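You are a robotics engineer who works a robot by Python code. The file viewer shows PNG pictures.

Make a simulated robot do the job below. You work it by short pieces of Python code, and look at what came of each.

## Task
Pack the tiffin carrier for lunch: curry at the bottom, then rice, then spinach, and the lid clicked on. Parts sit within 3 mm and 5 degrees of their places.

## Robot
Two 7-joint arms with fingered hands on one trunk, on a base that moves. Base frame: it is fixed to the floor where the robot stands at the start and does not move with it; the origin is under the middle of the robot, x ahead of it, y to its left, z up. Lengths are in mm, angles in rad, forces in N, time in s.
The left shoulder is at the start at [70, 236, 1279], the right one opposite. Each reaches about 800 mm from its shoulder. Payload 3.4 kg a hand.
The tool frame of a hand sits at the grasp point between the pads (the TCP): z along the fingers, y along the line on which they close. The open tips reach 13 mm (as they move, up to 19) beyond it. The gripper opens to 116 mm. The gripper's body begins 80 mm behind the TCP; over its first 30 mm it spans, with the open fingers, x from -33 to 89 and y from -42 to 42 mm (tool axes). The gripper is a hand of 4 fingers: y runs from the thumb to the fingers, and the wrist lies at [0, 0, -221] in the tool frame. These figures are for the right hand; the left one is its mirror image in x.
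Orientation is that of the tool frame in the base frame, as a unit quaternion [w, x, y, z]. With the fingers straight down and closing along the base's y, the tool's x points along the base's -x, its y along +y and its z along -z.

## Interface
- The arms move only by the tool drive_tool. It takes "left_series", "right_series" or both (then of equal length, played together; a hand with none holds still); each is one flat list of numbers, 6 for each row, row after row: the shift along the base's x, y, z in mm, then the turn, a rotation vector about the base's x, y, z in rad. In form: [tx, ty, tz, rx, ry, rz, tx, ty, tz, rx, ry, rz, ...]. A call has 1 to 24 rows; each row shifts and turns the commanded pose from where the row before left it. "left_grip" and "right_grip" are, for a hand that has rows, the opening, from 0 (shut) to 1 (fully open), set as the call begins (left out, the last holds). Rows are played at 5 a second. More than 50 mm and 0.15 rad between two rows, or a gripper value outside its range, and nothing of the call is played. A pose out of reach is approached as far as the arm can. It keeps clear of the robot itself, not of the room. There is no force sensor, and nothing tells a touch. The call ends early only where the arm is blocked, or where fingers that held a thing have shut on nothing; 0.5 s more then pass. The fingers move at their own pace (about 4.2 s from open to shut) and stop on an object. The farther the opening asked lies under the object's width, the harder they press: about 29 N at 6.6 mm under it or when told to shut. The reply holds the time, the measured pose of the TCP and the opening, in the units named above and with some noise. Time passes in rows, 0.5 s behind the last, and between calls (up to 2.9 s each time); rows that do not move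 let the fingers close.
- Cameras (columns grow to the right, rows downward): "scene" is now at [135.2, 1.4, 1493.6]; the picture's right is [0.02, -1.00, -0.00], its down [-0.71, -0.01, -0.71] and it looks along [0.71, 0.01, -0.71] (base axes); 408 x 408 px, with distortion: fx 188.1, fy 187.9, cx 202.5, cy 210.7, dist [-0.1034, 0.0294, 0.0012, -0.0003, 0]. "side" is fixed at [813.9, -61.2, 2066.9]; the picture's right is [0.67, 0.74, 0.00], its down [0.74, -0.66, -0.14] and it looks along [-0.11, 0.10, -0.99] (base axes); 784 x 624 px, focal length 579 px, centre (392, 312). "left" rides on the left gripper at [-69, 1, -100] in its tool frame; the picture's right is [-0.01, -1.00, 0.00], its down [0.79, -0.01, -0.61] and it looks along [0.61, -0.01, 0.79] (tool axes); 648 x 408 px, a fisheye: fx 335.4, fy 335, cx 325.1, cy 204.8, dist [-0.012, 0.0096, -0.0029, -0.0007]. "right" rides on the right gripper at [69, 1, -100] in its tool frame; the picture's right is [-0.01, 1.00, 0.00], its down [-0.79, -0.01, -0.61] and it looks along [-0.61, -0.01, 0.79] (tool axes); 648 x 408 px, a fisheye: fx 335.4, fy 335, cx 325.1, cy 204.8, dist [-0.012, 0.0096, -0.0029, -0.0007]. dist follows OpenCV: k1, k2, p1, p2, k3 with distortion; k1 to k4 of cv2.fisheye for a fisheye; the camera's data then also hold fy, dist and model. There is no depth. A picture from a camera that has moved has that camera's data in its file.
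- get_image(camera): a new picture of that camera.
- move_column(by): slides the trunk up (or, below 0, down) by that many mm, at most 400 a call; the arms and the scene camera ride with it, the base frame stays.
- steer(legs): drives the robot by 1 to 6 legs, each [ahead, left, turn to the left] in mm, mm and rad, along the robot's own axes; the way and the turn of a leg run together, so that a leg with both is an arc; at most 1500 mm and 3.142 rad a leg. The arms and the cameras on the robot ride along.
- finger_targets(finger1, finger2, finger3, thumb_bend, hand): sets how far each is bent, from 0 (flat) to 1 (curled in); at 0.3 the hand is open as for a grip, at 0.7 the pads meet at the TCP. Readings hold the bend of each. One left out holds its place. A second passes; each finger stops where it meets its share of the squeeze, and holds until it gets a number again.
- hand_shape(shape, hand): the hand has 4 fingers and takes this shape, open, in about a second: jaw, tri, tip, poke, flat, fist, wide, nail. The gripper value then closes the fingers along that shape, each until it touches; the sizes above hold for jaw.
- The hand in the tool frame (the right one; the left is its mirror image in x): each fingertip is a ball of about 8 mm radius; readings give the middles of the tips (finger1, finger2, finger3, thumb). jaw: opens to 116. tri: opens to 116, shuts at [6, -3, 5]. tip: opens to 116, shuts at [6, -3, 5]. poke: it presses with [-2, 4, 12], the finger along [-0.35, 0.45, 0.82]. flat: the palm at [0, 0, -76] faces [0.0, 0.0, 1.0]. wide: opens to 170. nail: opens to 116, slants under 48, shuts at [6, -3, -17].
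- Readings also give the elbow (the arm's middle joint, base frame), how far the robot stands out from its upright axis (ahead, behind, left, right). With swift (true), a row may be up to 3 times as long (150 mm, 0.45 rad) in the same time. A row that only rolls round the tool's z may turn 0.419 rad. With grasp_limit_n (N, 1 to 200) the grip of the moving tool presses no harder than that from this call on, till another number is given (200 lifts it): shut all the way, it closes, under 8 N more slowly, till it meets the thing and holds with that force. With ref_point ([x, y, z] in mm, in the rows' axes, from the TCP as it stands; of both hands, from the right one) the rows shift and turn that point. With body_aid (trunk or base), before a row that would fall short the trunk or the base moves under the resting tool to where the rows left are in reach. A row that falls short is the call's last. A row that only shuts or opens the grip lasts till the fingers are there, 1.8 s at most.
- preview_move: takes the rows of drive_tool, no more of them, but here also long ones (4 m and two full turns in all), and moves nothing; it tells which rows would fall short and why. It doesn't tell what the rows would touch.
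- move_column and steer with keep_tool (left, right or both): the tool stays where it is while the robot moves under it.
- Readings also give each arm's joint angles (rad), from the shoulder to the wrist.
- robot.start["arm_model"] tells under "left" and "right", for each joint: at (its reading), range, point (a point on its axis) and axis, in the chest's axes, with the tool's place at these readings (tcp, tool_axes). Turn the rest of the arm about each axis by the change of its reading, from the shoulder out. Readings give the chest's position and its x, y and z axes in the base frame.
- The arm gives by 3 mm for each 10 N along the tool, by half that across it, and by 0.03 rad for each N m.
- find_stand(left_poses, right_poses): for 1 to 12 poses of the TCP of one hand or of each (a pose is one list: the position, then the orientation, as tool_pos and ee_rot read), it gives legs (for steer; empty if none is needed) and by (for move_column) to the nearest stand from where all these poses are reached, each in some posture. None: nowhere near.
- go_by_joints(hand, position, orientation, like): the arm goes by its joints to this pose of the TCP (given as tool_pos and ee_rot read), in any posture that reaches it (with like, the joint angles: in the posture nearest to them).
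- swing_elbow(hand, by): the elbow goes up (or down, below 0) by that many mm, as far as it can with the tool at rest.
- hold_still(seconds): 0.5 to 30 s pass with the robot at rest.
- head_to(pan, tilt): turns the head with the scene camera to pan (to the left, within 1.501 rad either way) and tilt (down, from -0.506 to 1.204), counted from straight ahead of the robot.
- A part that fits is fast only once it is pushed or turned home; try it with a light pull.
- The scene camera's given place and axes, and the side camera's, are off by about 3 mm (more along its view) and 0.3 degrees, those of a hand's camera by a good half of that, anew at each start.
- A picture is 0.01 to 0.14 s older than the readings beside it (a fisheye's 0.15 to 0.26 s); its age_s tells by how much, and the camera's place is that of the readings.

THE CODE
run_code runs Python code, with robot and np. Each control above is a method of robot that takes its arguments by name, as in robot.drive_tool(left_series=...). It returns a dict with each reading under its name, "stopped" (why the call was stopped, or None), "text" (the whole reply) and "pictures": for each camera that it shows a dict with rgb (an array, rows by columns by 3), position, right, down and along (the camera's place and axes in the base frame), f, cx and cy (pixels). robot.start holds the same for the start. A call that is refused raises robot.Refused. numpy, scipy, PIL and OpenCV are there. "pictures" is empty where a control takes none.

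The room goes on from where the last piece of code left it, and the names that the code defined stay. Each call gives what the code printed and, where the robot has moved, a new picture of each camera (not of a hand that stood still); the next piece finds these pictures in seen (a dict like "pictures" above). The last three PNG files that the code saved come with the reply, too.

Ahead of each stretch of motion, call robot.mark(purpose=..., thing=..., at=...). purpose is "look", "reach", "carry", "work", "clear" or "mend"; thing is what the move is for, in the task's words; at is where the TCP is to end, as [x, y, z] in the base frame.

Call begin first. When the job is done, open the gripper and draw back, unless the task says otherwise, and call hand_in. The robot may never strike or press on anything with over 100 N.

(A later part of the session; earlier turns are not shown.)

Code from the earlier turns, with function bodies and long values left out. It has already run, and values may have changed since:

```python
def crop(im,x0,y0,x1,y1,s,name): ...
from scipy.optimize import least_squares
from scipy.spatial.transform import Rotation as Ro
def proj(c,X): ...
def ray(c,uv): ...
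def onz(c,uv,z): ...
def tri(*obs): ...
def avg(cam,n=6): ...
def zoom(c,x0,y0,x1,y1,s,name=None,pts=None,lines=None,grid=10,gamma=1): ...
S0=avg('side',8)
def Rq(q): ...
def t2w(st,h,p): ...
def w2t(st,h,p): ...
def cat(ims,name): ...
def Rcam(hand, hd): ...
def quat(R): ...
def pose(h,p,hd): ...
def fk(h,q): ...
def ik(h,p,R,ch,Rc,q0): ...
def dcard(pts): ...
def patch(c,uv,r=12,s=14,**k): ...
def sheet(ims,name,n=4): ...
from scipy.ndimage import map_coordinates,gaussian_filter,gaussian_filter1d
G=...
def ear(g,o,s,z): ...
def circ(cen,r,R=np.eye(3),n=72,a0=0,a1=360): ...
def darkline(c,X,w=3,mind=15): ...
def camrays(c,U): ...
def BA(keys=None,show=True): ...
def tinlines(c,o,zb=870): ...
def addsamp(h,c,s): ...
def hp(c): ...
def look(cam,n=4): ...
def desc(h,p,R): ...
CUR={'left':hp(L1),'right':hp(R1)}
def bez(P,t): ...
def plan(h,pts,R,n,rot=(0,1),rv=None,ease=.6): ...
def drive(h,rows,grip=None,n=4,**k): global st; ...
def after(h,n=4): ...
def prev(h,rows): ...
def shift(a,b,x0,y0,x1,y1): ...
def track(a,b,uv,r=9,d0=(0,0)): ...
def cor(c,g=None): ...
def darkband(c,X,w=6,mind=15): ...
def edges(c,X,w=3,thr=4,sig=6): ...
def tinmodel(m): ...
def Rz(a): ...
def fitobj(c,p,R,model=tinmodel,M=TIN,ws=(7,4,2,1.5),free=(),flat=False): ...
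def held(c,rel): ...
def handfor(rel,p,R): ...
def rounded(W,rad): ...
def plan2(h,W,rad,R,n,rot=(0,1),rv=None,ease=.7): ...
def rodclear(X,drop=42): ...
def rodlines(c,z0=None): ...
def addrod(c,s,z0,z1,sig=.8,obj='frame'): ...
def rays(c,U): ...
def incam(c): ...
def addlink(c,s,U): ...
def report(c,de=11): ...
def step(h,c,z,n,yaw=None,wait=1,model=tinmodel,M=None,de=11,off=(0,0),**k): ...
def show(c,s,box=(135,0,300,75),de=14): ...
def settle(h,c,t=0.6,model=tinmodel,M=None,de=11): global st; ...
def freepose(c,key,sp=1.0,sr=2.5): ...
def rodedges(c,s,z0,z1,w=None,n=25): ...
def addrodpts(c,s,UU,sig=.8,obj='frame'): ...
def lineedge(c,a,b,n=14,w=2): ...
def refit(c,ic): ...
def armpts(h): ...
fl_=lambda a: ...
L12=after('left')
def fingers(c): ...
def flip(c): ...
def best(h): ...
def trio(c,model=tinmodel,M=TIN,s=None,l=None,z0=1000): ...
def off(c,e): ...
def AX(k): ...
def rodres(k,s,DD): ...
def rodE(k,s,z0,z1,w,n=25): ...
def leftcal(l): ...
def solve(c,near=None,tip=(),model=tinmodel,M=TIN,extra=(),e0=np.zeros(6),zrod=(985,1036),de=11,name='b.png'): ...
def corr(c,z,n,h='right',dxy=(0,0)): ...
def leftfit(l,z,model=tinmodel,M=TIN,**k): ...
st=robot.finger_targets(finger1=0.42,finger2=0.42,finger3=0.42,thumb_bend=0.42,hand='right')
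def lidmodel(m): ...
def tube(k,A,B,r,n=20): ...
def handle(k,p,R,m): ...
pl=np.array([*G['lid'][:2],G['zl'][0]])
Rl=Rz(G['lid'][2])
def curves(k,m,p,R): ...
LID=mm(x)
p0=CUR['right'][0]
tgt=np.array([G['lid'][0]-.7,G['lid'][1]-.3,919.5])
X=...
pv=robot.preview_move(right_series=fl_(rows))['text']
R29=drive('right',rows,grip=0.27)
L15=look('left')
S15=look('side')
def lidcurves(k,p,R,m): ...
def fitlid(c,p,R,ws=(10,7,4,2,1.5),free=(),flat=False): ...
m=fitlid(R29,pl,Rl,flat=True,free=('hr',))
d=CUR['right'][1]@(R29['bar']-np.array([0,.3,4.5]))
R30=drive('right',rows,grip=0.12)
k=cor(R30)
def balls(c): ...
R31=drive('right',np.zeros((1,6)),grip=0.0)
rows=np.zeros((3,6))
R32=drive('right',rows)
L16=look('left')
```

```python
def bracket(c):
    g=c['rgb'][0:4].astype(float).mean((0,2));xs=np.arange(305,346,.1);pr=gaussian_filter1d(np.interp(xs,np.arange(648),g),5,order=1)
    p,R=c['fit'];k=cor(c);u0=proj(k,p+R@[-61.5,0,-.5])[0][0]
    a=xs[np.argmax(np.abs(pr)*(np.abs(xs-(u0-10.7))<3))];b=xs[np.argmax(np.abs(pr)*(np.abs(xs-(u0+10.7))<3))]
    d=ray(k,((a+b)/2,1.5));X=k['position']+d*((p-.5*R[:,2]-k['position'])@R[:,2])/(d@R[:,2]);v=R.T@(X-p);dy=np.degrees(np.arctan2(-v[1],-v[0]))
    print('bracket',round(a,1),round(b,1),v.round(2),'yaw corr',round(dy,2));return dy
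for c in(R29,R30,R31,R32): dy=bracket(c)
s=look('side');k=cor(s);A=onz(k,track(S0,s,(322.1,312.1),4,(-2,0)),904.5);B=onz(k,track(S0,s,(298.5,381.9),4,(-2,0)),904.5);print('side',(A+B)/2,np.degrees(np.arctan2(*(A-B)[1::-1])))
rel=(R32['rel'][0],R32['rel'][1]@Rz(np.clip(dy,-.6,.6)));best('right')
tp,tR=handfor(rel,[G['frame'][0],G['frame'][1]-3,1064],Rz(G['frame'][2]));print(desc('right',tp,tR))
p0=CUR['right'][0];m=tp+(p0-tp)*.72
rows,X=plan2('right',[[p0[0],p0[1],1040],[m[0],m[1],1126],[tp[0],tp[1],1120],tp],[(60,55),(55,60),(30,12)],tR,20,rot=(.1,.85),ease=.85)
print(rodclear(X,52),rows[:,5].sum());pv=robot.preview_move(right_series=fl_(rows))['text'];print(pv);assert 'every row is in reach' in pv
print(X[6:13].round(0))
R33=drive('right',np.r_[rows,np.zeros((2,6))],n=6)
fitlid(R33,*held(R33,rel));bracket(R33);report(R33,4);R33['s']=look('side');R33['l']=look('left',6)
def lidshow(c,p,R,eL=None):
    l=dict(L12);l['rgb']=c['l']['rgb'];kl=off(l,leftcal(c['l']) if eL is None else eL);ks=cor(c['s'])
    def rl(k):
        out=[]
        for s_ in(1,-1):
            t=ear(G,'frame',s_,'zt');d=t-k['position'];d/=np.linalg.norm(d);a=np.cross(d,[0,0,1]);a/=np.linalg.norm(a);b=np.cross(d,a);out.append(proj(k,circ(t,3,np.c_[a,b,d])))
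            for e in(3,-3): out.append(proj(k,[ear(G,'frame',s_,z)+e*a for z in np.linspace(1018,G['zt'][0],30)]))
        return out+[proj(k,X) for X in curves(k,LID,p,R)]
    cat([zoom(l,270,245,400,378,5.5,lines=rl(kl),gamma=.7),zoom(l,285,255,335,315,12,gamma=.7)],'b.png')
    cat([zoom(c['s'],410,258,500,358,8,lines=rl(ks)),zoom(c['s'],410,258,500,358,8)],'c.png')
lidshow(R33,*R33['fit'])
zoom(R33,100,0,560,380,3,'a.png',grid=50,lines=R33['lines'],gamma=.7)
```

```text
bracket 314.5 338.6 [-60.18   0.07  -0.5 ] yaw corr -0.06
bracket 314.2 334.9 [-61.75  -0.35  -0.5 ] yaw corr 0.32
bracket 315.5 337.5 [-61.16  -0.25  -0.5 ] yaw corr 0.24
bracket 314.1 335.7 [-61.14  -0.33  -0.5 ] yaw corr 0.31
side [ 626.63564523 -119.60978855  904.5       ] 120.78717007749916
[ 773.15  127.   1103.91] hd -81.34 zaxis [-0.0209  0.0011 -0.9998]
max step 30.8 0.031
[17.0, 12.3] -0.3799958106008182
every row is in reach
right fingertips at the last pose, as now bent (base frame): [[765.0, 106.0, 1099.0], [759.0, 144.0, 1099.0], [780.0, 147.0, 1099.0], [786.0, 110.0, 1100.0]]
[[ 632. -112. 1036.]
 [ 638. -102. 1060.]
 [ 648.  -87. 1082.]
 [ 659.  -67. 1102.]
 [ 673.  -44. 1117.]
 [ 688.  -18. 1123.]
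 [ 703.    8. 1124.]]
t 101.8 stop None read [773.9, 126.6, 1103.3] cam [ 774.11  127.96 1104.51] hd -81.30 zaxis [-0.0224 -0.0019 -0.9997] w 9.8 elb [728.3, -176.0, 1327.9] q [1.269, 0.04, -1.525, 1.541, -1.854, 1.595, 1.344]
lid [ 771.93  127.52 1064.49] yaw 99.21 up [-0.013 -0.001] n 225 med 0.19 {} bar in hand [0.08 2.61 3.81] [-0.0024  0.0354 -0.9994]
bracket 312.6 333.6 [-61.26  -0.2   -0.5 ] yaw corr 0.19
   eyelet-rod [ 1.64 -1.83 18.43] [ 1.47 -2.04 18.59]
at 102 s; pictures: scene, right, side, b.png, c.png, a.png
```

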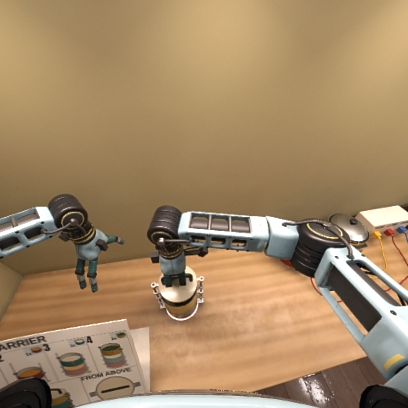

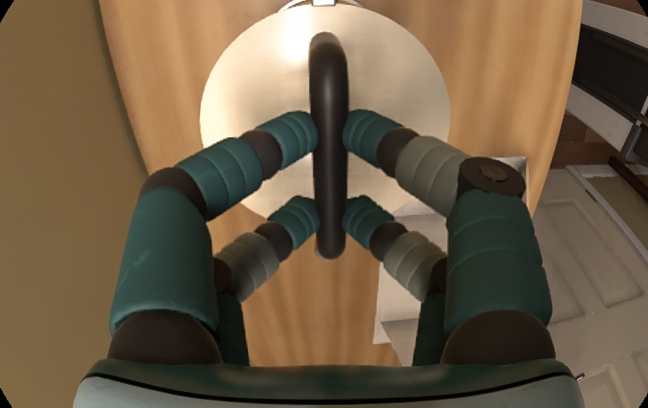

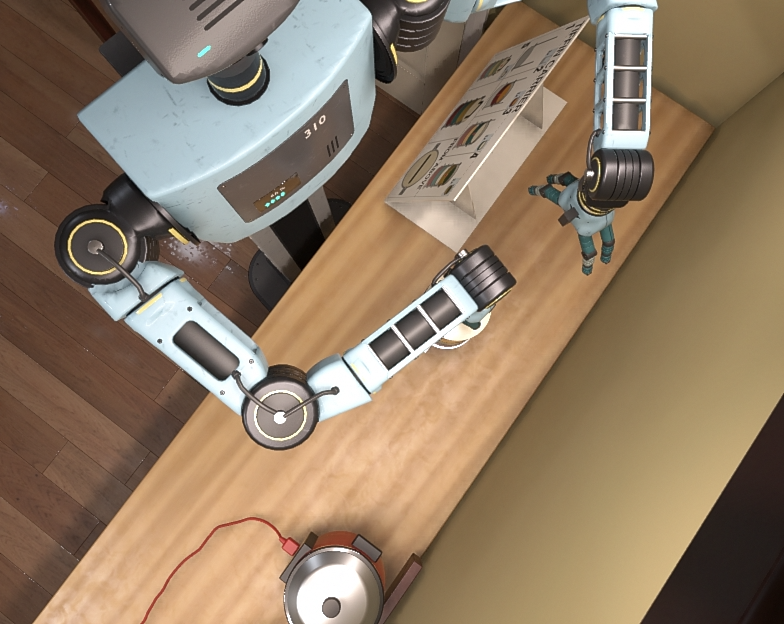

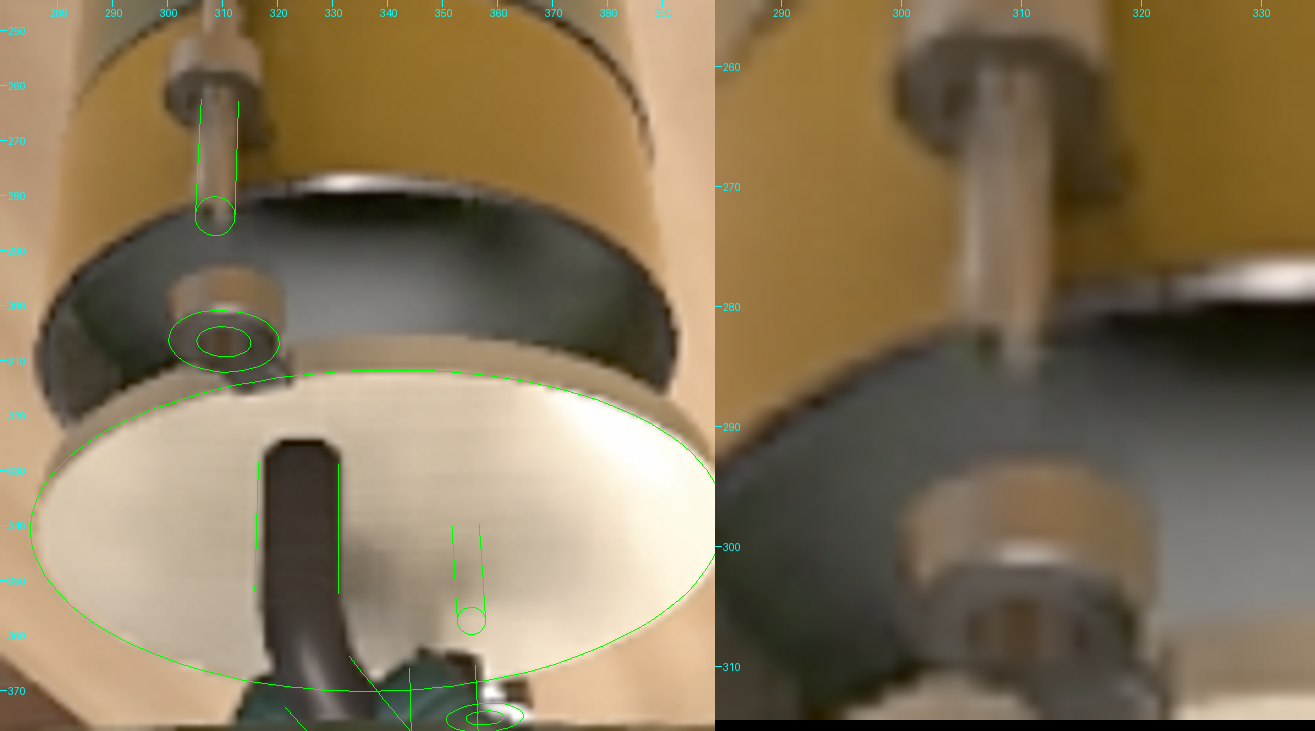

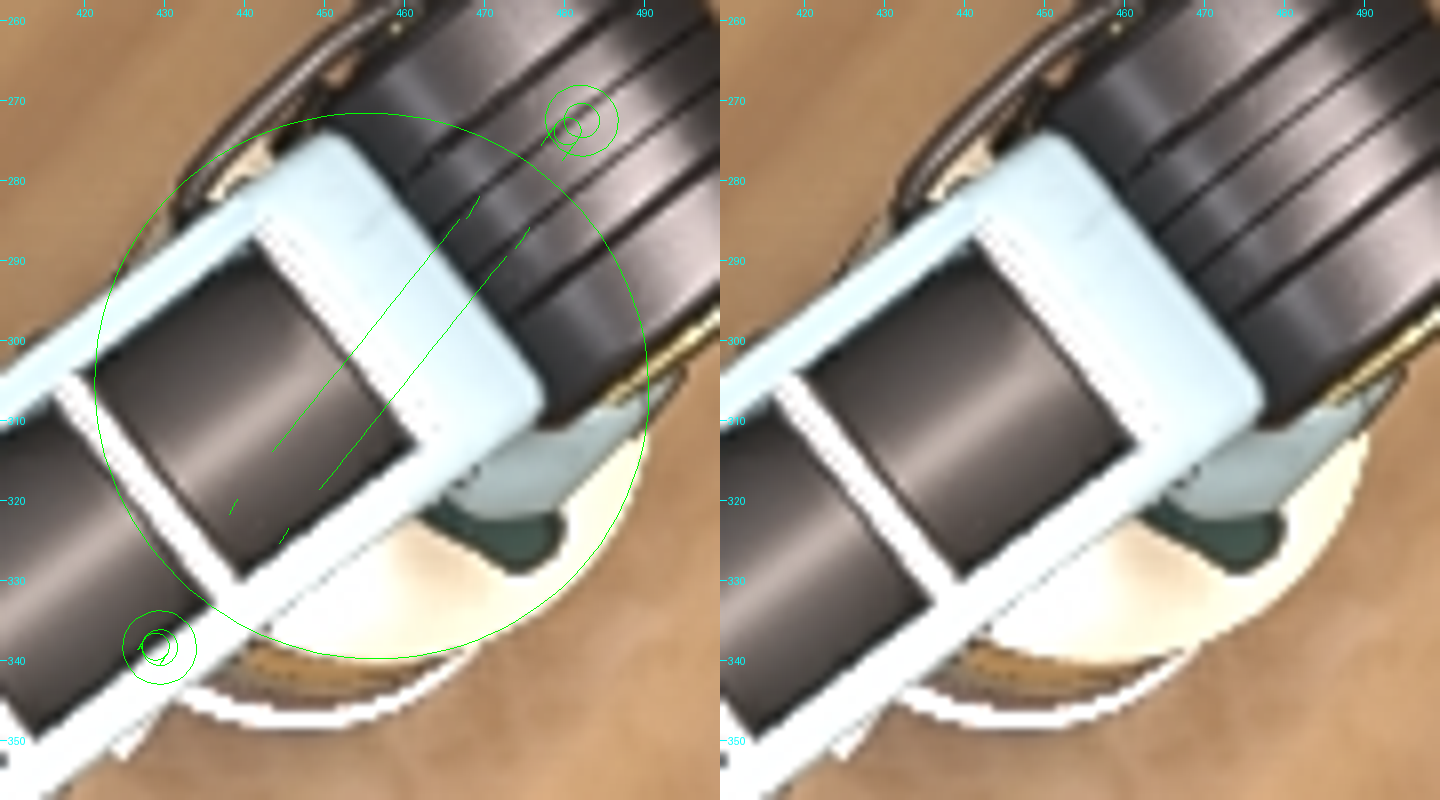

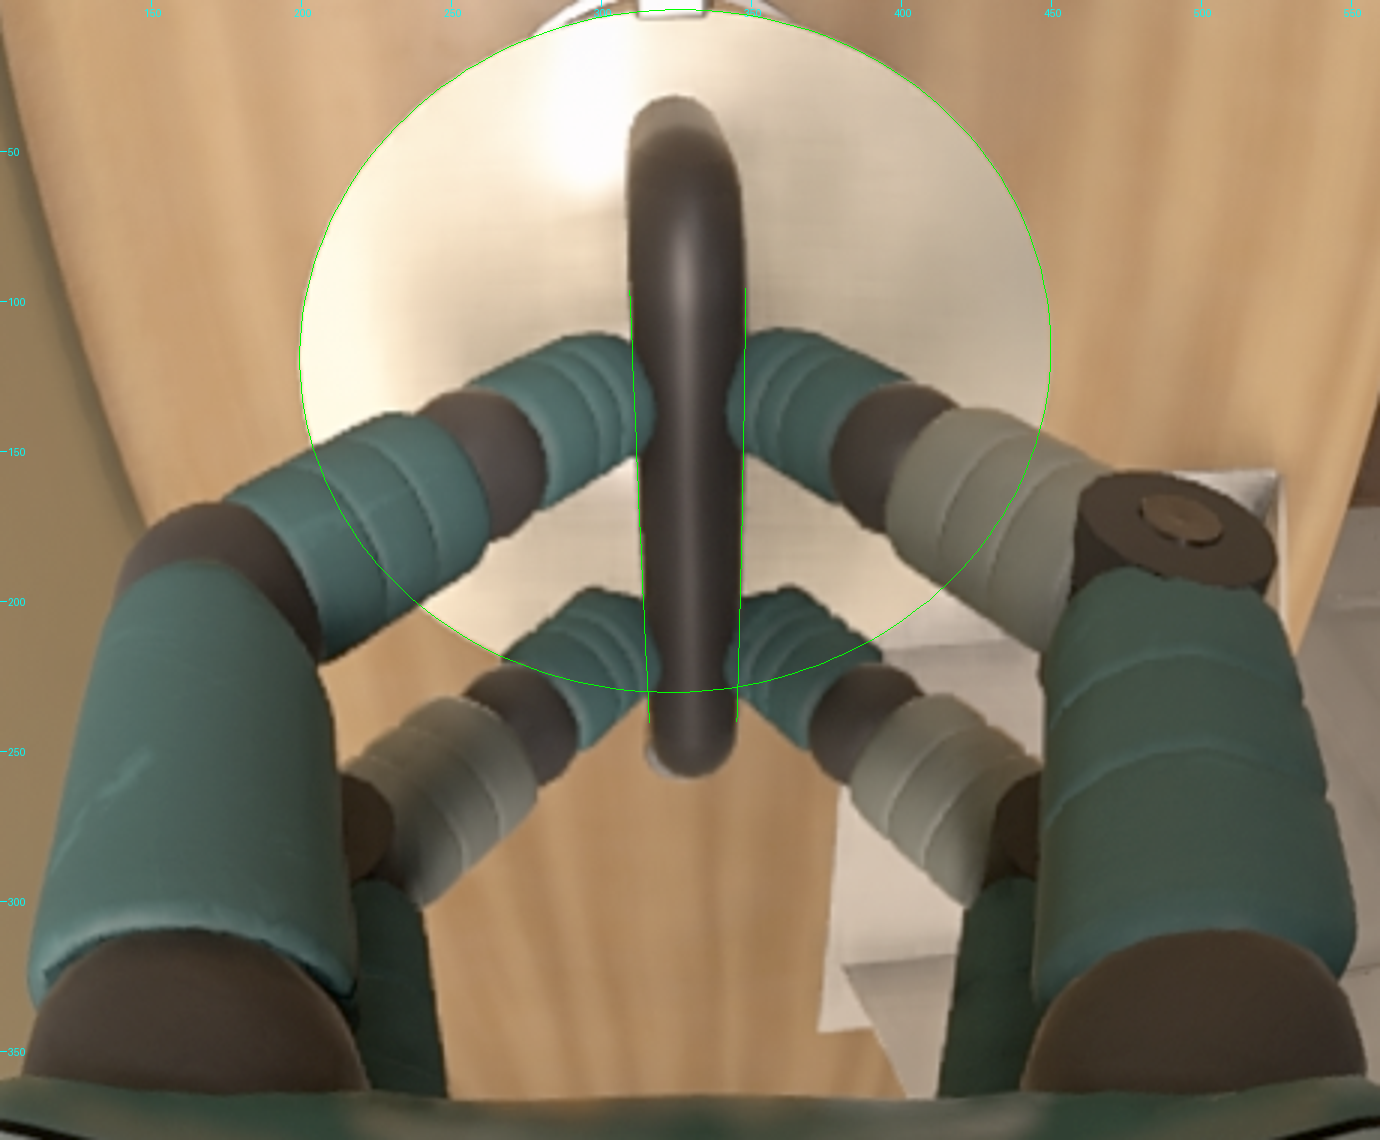

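```python
NPT=3
def solvelid(c,dy=0):
    l=dict(L12);l['rgb']=c['l']['rgb'];eL=leftcal(c['l']);ks=cor(c['s']);p0,R0_=c['fit'];R0_=R0_@Rz(dy);x=np.zeros(12)
    ob=lambda x:(p0+x[:3],Ro.from_rotvec(x[3:6]/1000).as_matrix()@R0_)
    m={**LID,'hr':6.0}
    def cl(k,p,R):
        cs=curves(k,m,p,R);e=p+R@[75,0,0];return [cs[0],cs[1],cs[2],cs[7],cs[8]]+tube(k,e-R[:,2]*1,e-R[:,2]*6,8,6)
    for w in(3,2,1.5):
        p,R=ob(x);kl=off(l,eL+x[6:]);UL=rodE(kl,1,1026,1038,1.5,14);DL=[camrays(l,U) for U in UL]
        EL=[[e for e in edges(kl,X,w,thr=3) if e[1][1]<356] for X in cl(kl,p,R)]
        ES=[e for e in edges(ks,p+lidmodel(m)[0]@R.T,min(w,2)) if (446<e[1][0]<460 and e[1][1]>330) or (e[1][0]>470 and e[1][1]>316)]
        def f(x):
            p,R=ob(x);kl=off(l,eL+x[6:]);r=[rodres(kl,1,DL)/1.]
            for X,L in zip(cl(kl,p,R),EL):
                if L: r.append(((proj(kl,X[[e[0] for e in L]])-[e[1] for e in L])*[e[2] for e in L]).sum(1)/1.5)
            r.append(((proj(ks,(p+lidmodel({**m,'r':RS})[0]@R.T)[[e[0] for e in ES]])-[e[1] for e in ES])*[e[2] for e in ES]).sum(1)/1.)
            return np.concatenate(r+[x[:6]/np.array([1.5,1.8,.7,3,3,5]),x[6:]/np.array([.3]*3+[.7]*3)])
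        x=least_squares(f,x,loss='cauchy').x
    p,R=ob(x);c['true']=(p,R);print('offs',x.round(2));err=np.array([p+R@[75*s_,0,-4]-ear(G,'frame',s_,'zt') for s_ in(1,-1)]);print('eyelet-rod',*err.round(2),'up',R[:2,2].round(4),'p',p.round(2))
    lidshow(c,p,R,eL+x[6:]);return err
k=cor(S0);E_=edges(k,pl+lidmodel(LID)[0],2);Xs=np.array([onz(k,e[1],pl[2]-LID['dt']) for e in E_]);o=least_squares(lambda x:np.hypot(*(Xs[:,:2]-x[:2]).T)-x[2],[*pl[:2],60],loss='cauchy',f_scale=.3);print(o.x,pl);RS=o.x[2]
err=solvelid(R33,.2)
C33=look('scene',8);p,R=R33['true'];k=cor(C33)
cat([zoom(C33,140,255,215,330,9,lines=[proj(k,X) for X in curves(k,LID,p,R)[:5]]+[proj(k,circ(ear(G,'frame',s,z),8)) for s in(1,-1) for z in(1017.5,)]),zoom(C33,140,255,215,330,9)],'a.png')
```

```text
[ 629.27595842 -118.46618964   60.61329872] [ 628.89955998 -118.39292764  884.87326856]
offs [ 1.24 -0.24  0.17 -0.63  0.13 11.24  0.2  -0.02 -0.03  0.05 -0.16  0.14]
eyelet-rod [ 1.79 -2.26 18.55] [ 3.81 -2.1  18.8 ] up [-0.0128 -0.0005] p [ 773.17  127.27 1064.66]
at 102 s; pictures: b.png, c.png, a.png
```

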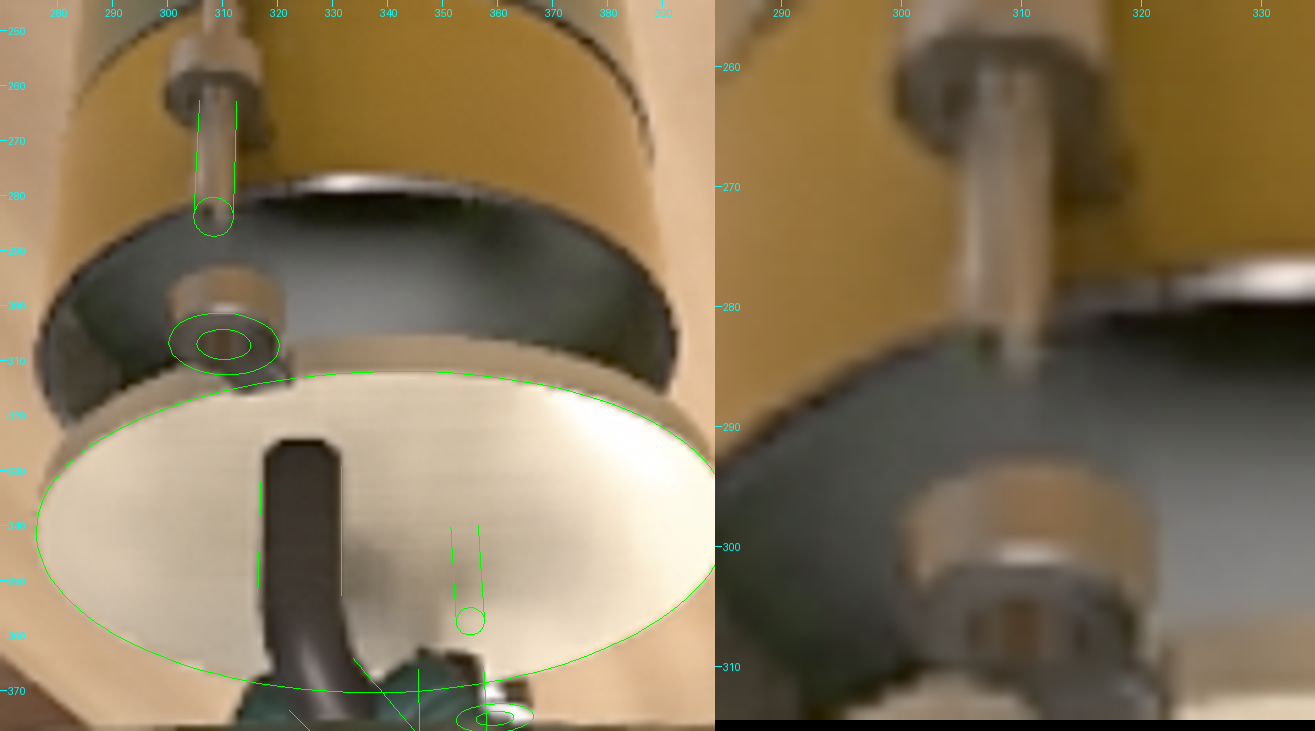

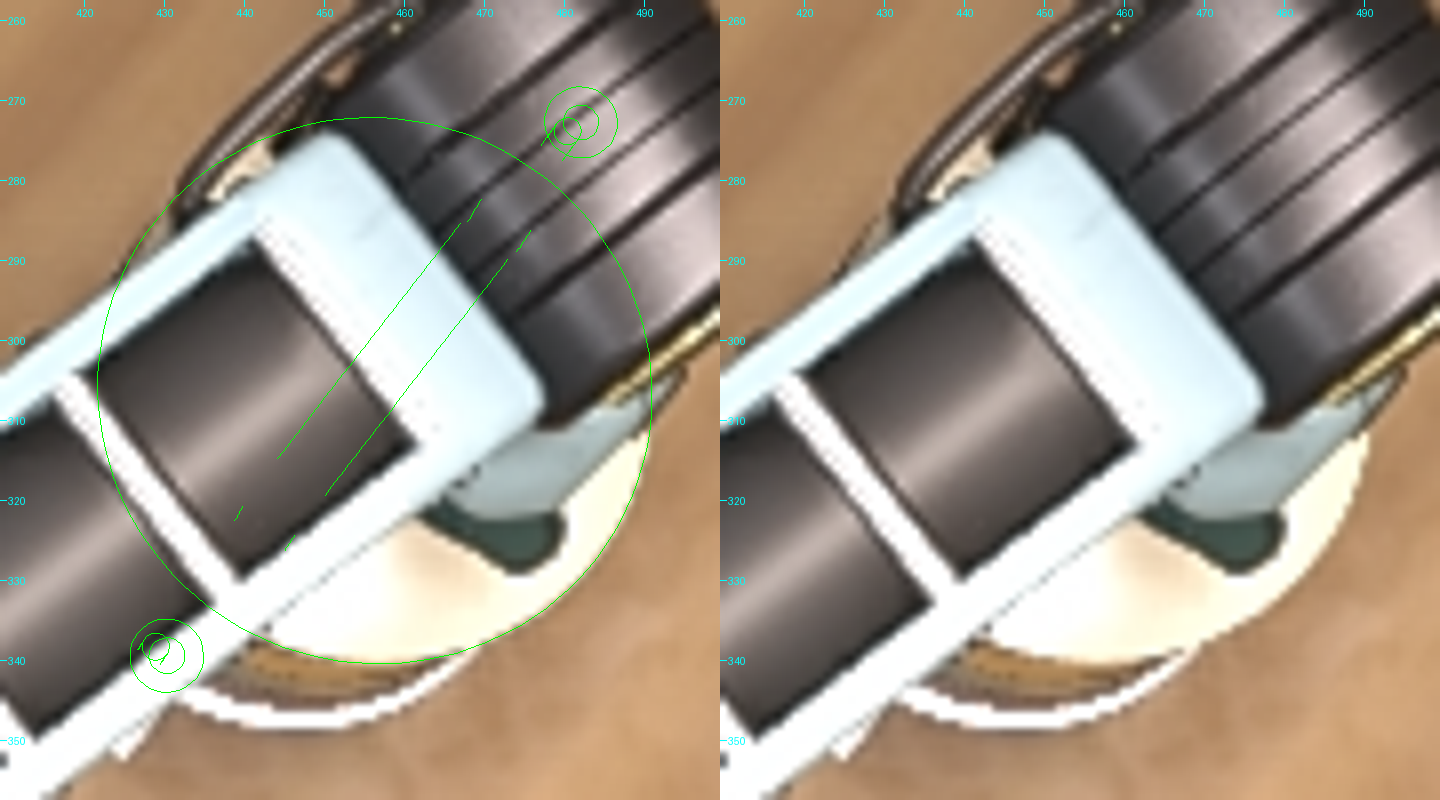

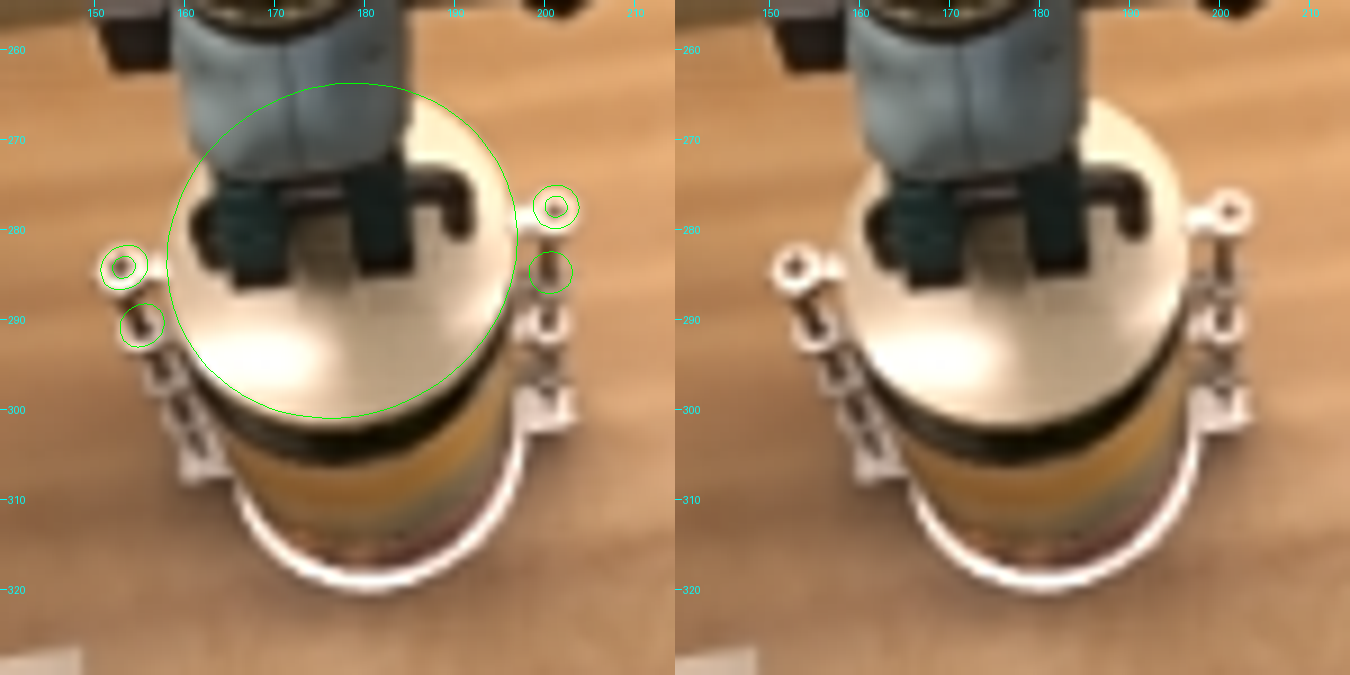

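```python
p,R=R33['true'];R33['true']=(p,Rz(-.33)@R)
R34=drive('right',np.r_[corr(R33,1055,2),np.zeros((1,6))],n=6)
fitlid(R34,*held(R34,R33['rel']));bracket(R34);report(R34,4);R34['s']=look('side',6);R34['l']=look('left',8)
err=solvelid(R34,.4)
C34=look('scene',8);p,R=R34['true'];k=cor(C34)
cat([zoom(C34,140,255,215,330,9,lines=[proj(k,X) for X in curves(k,LID,p,R)[:5]]+[proj(k,circ(ear(G,'frame',s,z),8)) for s in(1,-1) for z in(1017.5,)]),zoom(C34,140,255,215,330,9)],'a.png')
```

```text
corr [-2.2283e+00  2.1810e+00 -9.6904e+00 -4.0000e-04  1.2800e-02 -7.7000e-03]
t 102.8 stop None read [771.6, 129.0, 1093.0] cam [ 771.54  130.12 1093.96] hd -81.76 zaxis [-0.0326 -0.0041 -0.9995] w 9.8 elb [725.7, -172.8, 1324.8] q [1.251, 0.03, -1.538, 1.52, -1.861, 1.581, 1.347]
lid [ 768.96  129.56 1053.98] yaw 98.73 up [-0.0023 -0.0018] n 223 med 0.2 {} bar in hand [0.24 2.61 3.8 ] [ 8.000e-04  3.540e-02 -9.994e-01]
bracket 312.6 333.5 [-61.21  -0.25  -0.5 ] yaw corr 0.23
   eyelet-rod [-0.76  0.31  8.11] [-2.16 -0.09  7.89]
offs [ 1.74 -0.17  0.88 -0.54 -0.34  1.21  0.14  0.   -0.06  0.11 -0.13  0.08]
eyelet-rod [0.37 0.05 8.94] [ 0.19 -0.17  8.81] up [-0.0027 -0.0013] p [ 770.7   129.39 1054.86]
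at 103 s; pictures: scene, right, side, b.png, c.png, a.png
```

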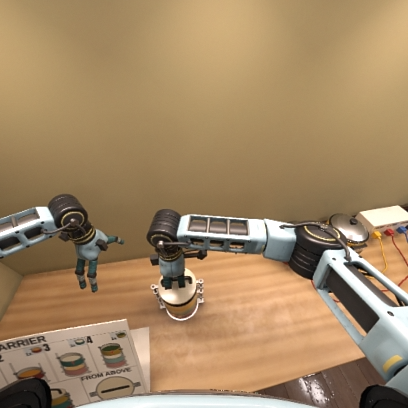

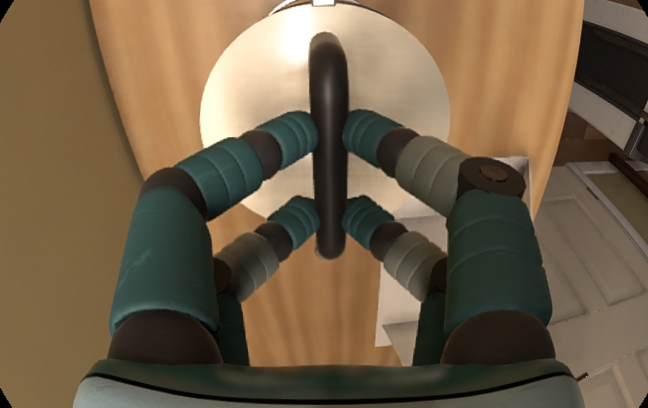

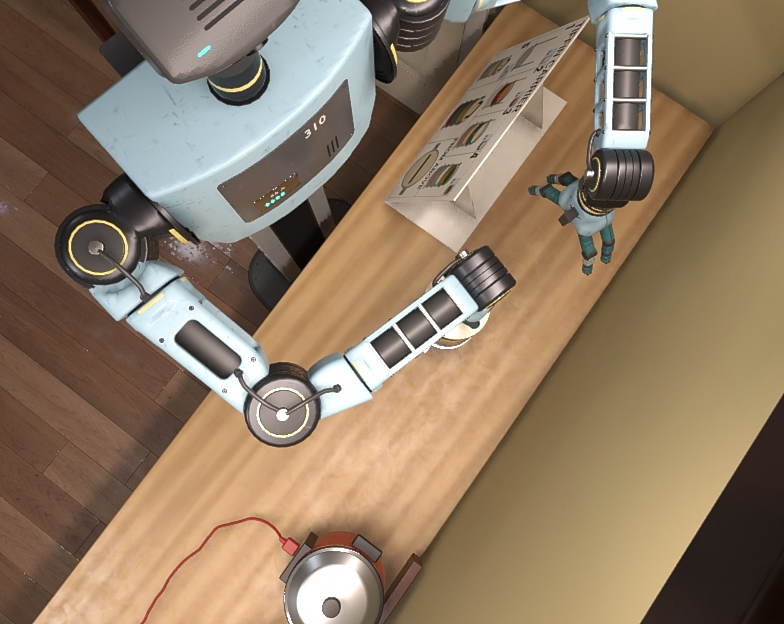

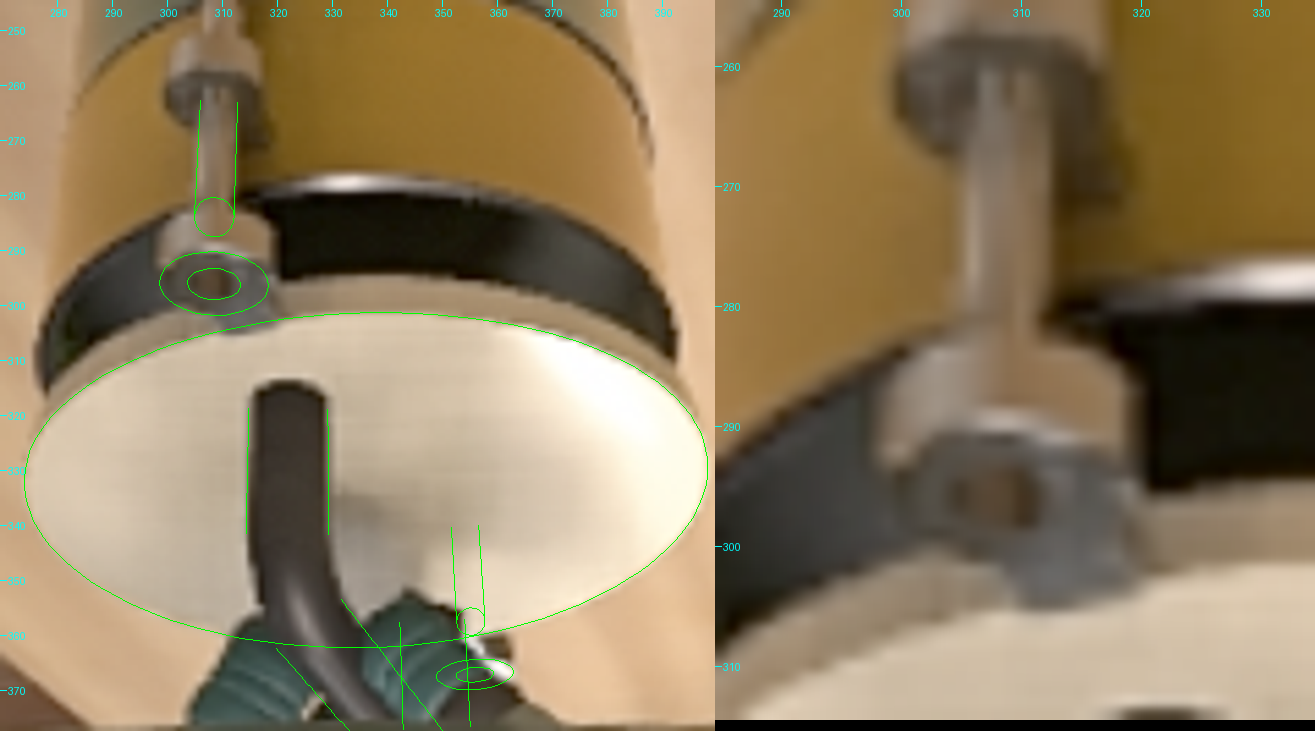

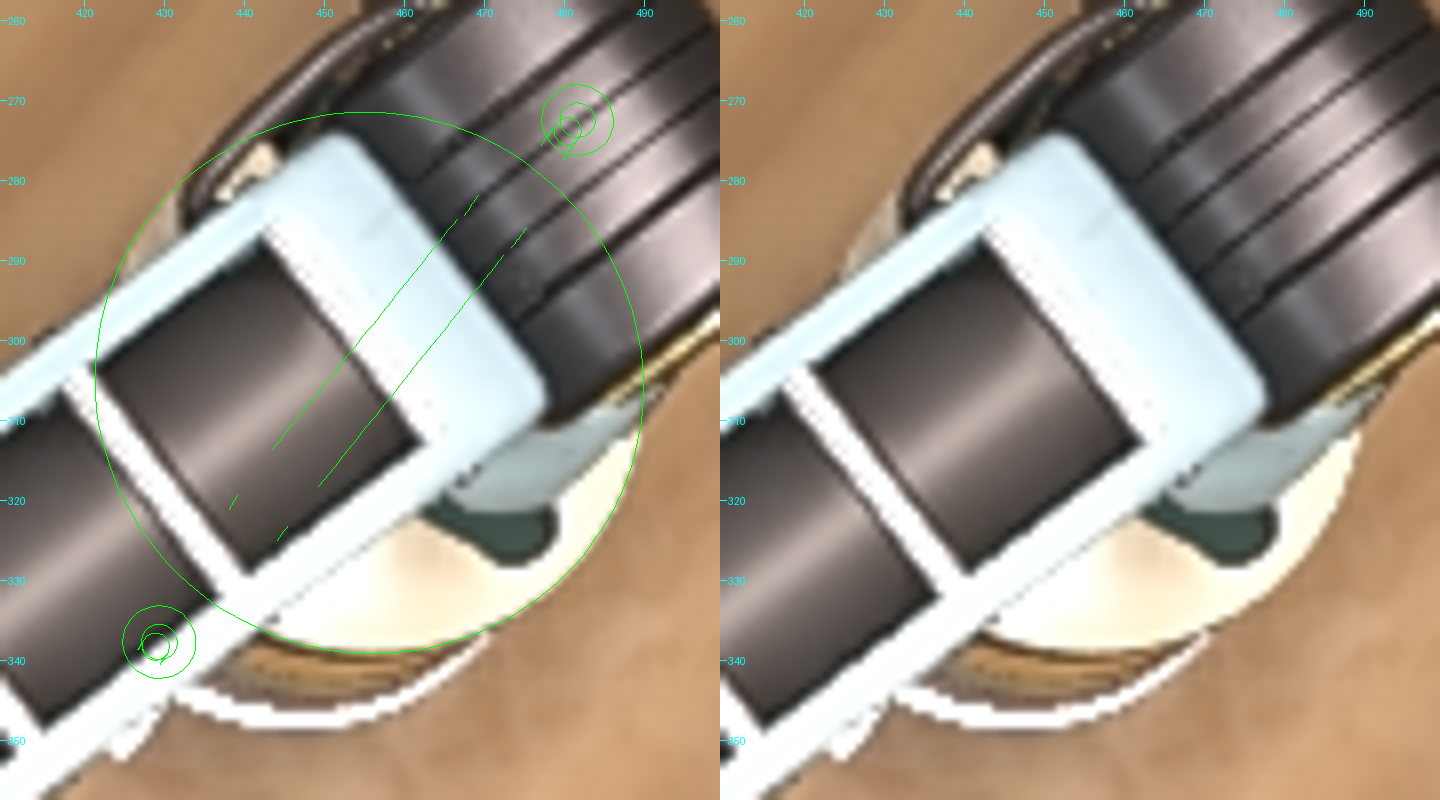

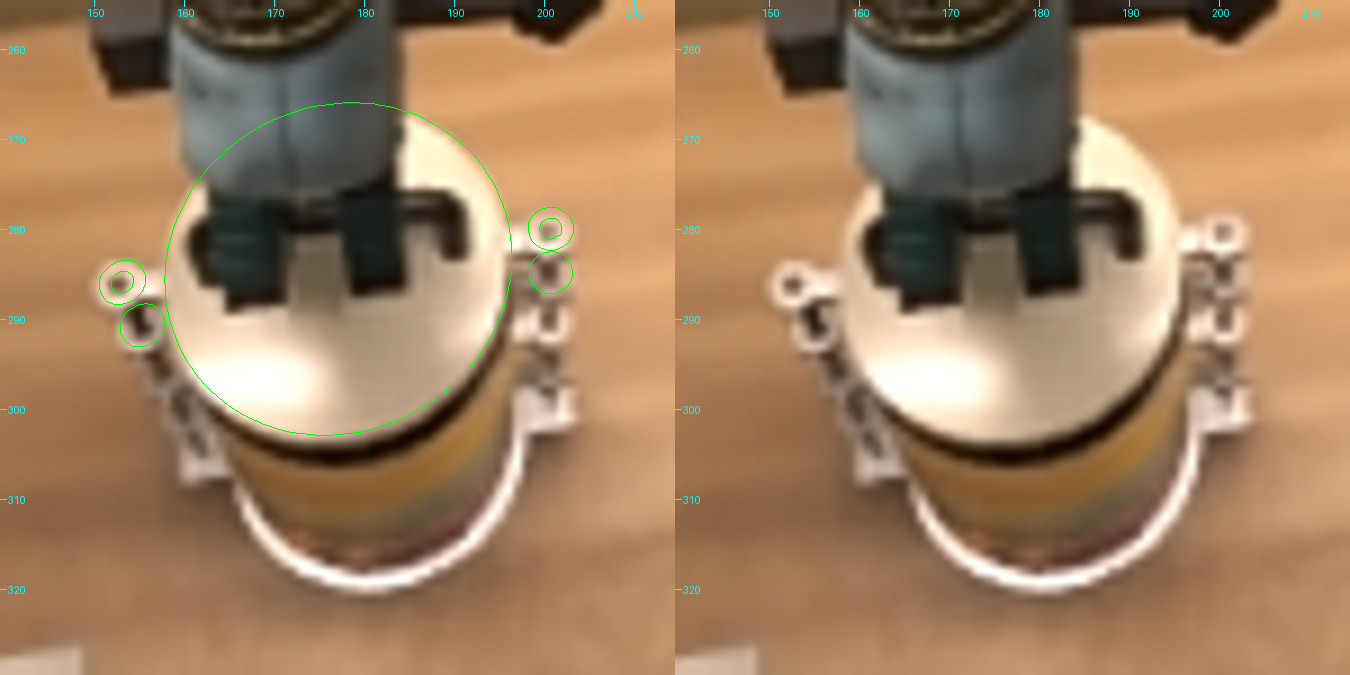

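```python
def lidstep(prevc,dz,dxy=(0,0),**k):
    global ZC
    rows=np.zeros((len(dz),6));rows[:,2]=dz;rows[0,:2]=dxy;ZC+=sum(dz)
    c=drive('right',rows,**k);fitlid(c,*held(c,prevc['rel']));c['l']=look('left',6);c['s']=look('side');c['c']=look('scene',6)
    print('commanded z',round(ZC,1),'short by',round(st['right_tool_pos'][2]-ZC,1),'tips',st['right_fingertips'])
    cat([zoom(c['l'],265,160,405,378,4.5,gamma=.7),zoom(c['c'],140,255,215,330,10)],'a.png');return c
ZC=st['right_tool_pos'][2]
R35=lidstep(R34,[-3,-4,-4.5],(-.3,0))
```

```text
t 104.2 stop None read [770.0, 129.9, 1081.1] cam [ 771.71  130.2  1082.51] hd -81.87 zaxis [-0.0312 -0.0045 -0.9995] w 9.8 elb [722.4, -172.3, 1317.6] q [1.236, 0.028, -1.555, 1.51, -1.876, 1.56, 1.346]
lid [ 769.22  129.58 1042.47] yaw 98.76 up [-0.004 -0.001] n 221 med 0.2 {} bar in hand [0.28 2.59 3.86] [ 5.000e-04  3.570e-02 -9.994e-01]
commanded z 1081.5 short by -0.4 tips [[18.6, 11.2, 3.6], [-18.8, 11.9, 4.1], [-19.2, -9.7, 3.8], [18.6, -10.5, 2.8]]
at 104 s; pictures: scene, right, side, a.png
```

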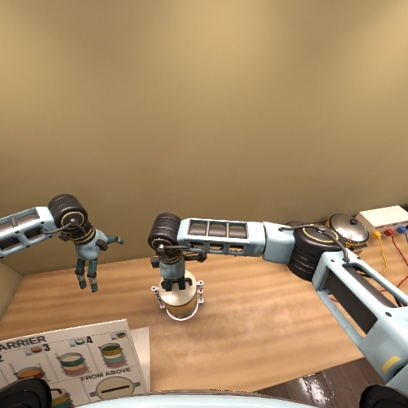

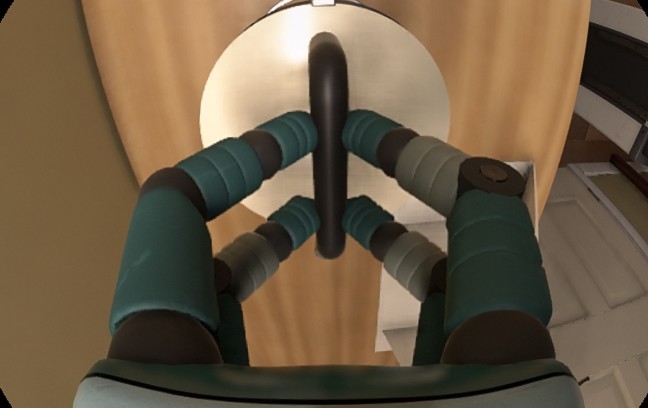

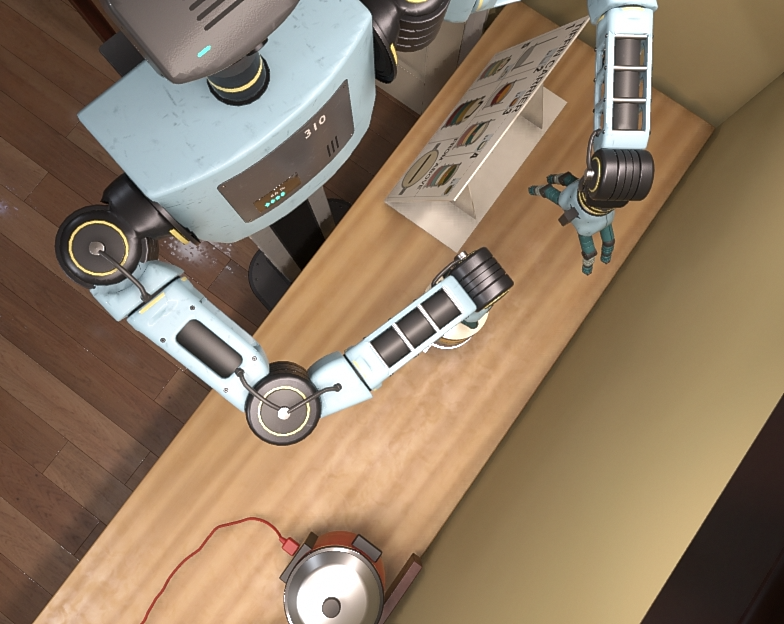

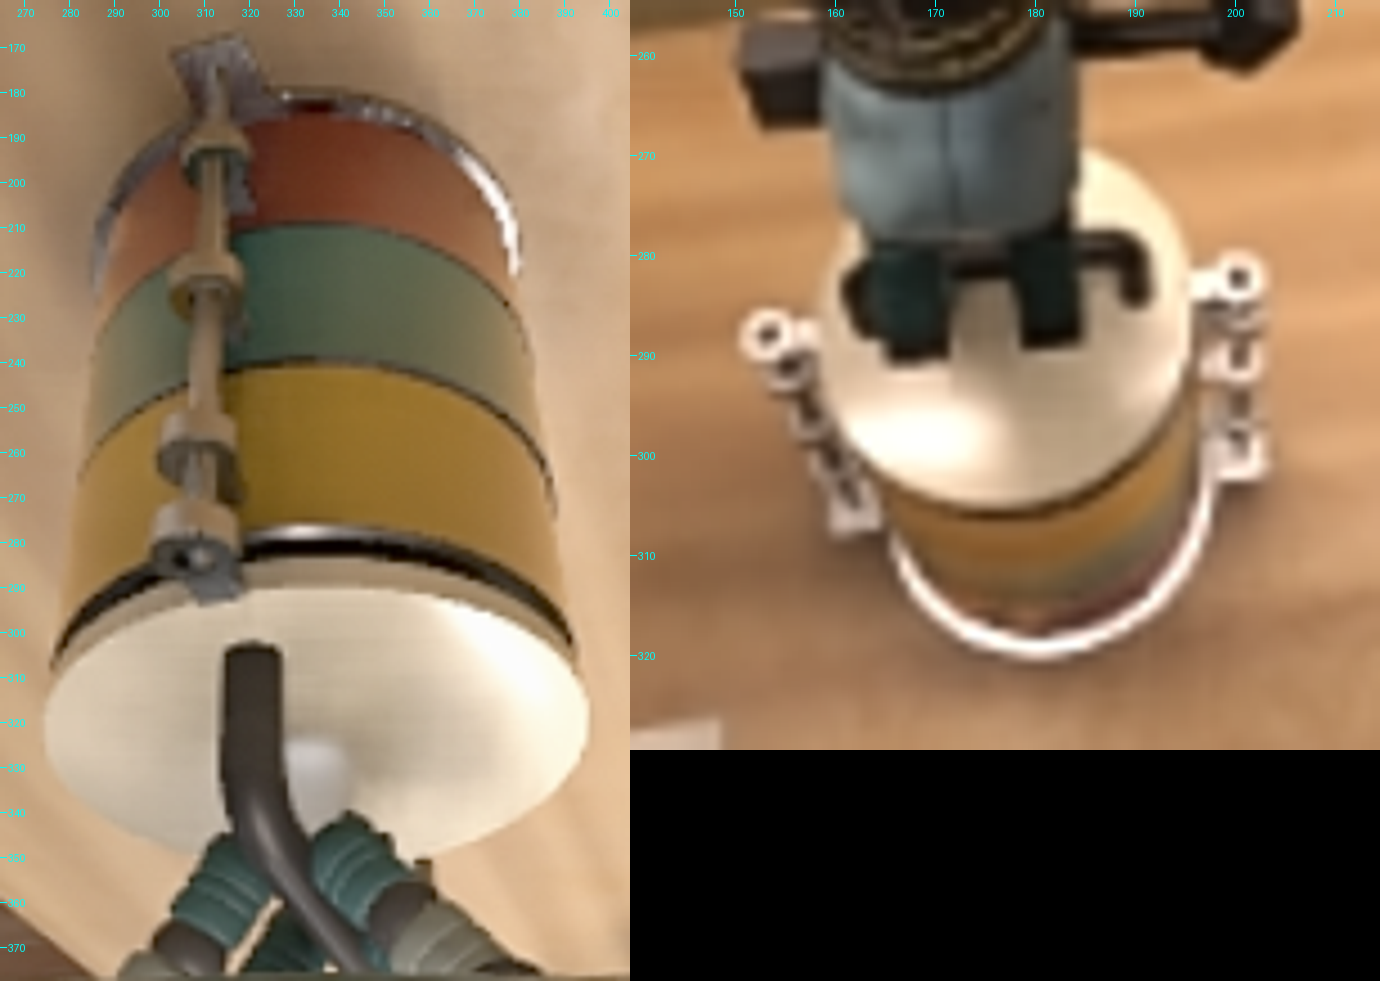

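```python
robot.mark(purpose='work',thing='lid',at=[770,130,1073])
R36=lidstep(R35,[-3.5,-3.5,-3,-2,-1.5,-1.5])
cat([zoom(c,290,245,370,305,9,gamma=.7) for c in(R35['l'],R36['l'])],'b.png')
```

```text
t 105.7 stop None read [771.0, 128.6, 1074.2] cam [ 770.84  129.4  1075.24] hd -81.85 zaxis [-0.0296 -0.0024 -0.9996] w 10.1 elb [723.5, -171.7, 1316.6] q [1.223, 0.023, -1.567, 1.492, -1.888, 1.543, 1.335]
lid [ 768.38  128.8  1035.9 ] yaw 98.87 up [-0.0018 -0.001 ] n 226 med 0.2 {} bar in hand [0.28 2.5  3.14] [-0.0011  0.0316 -0.9995]
commanded z 1066.5 short by 7.7 tips [[18.6, 11.2, 3.6], [-18.8, 11.9, 4.1], [-19.2, -9.7, 3.8], [18.1, -11.0, 3.3]]
at 106 s; pictures: scene, right, side, a.png, b.png
```

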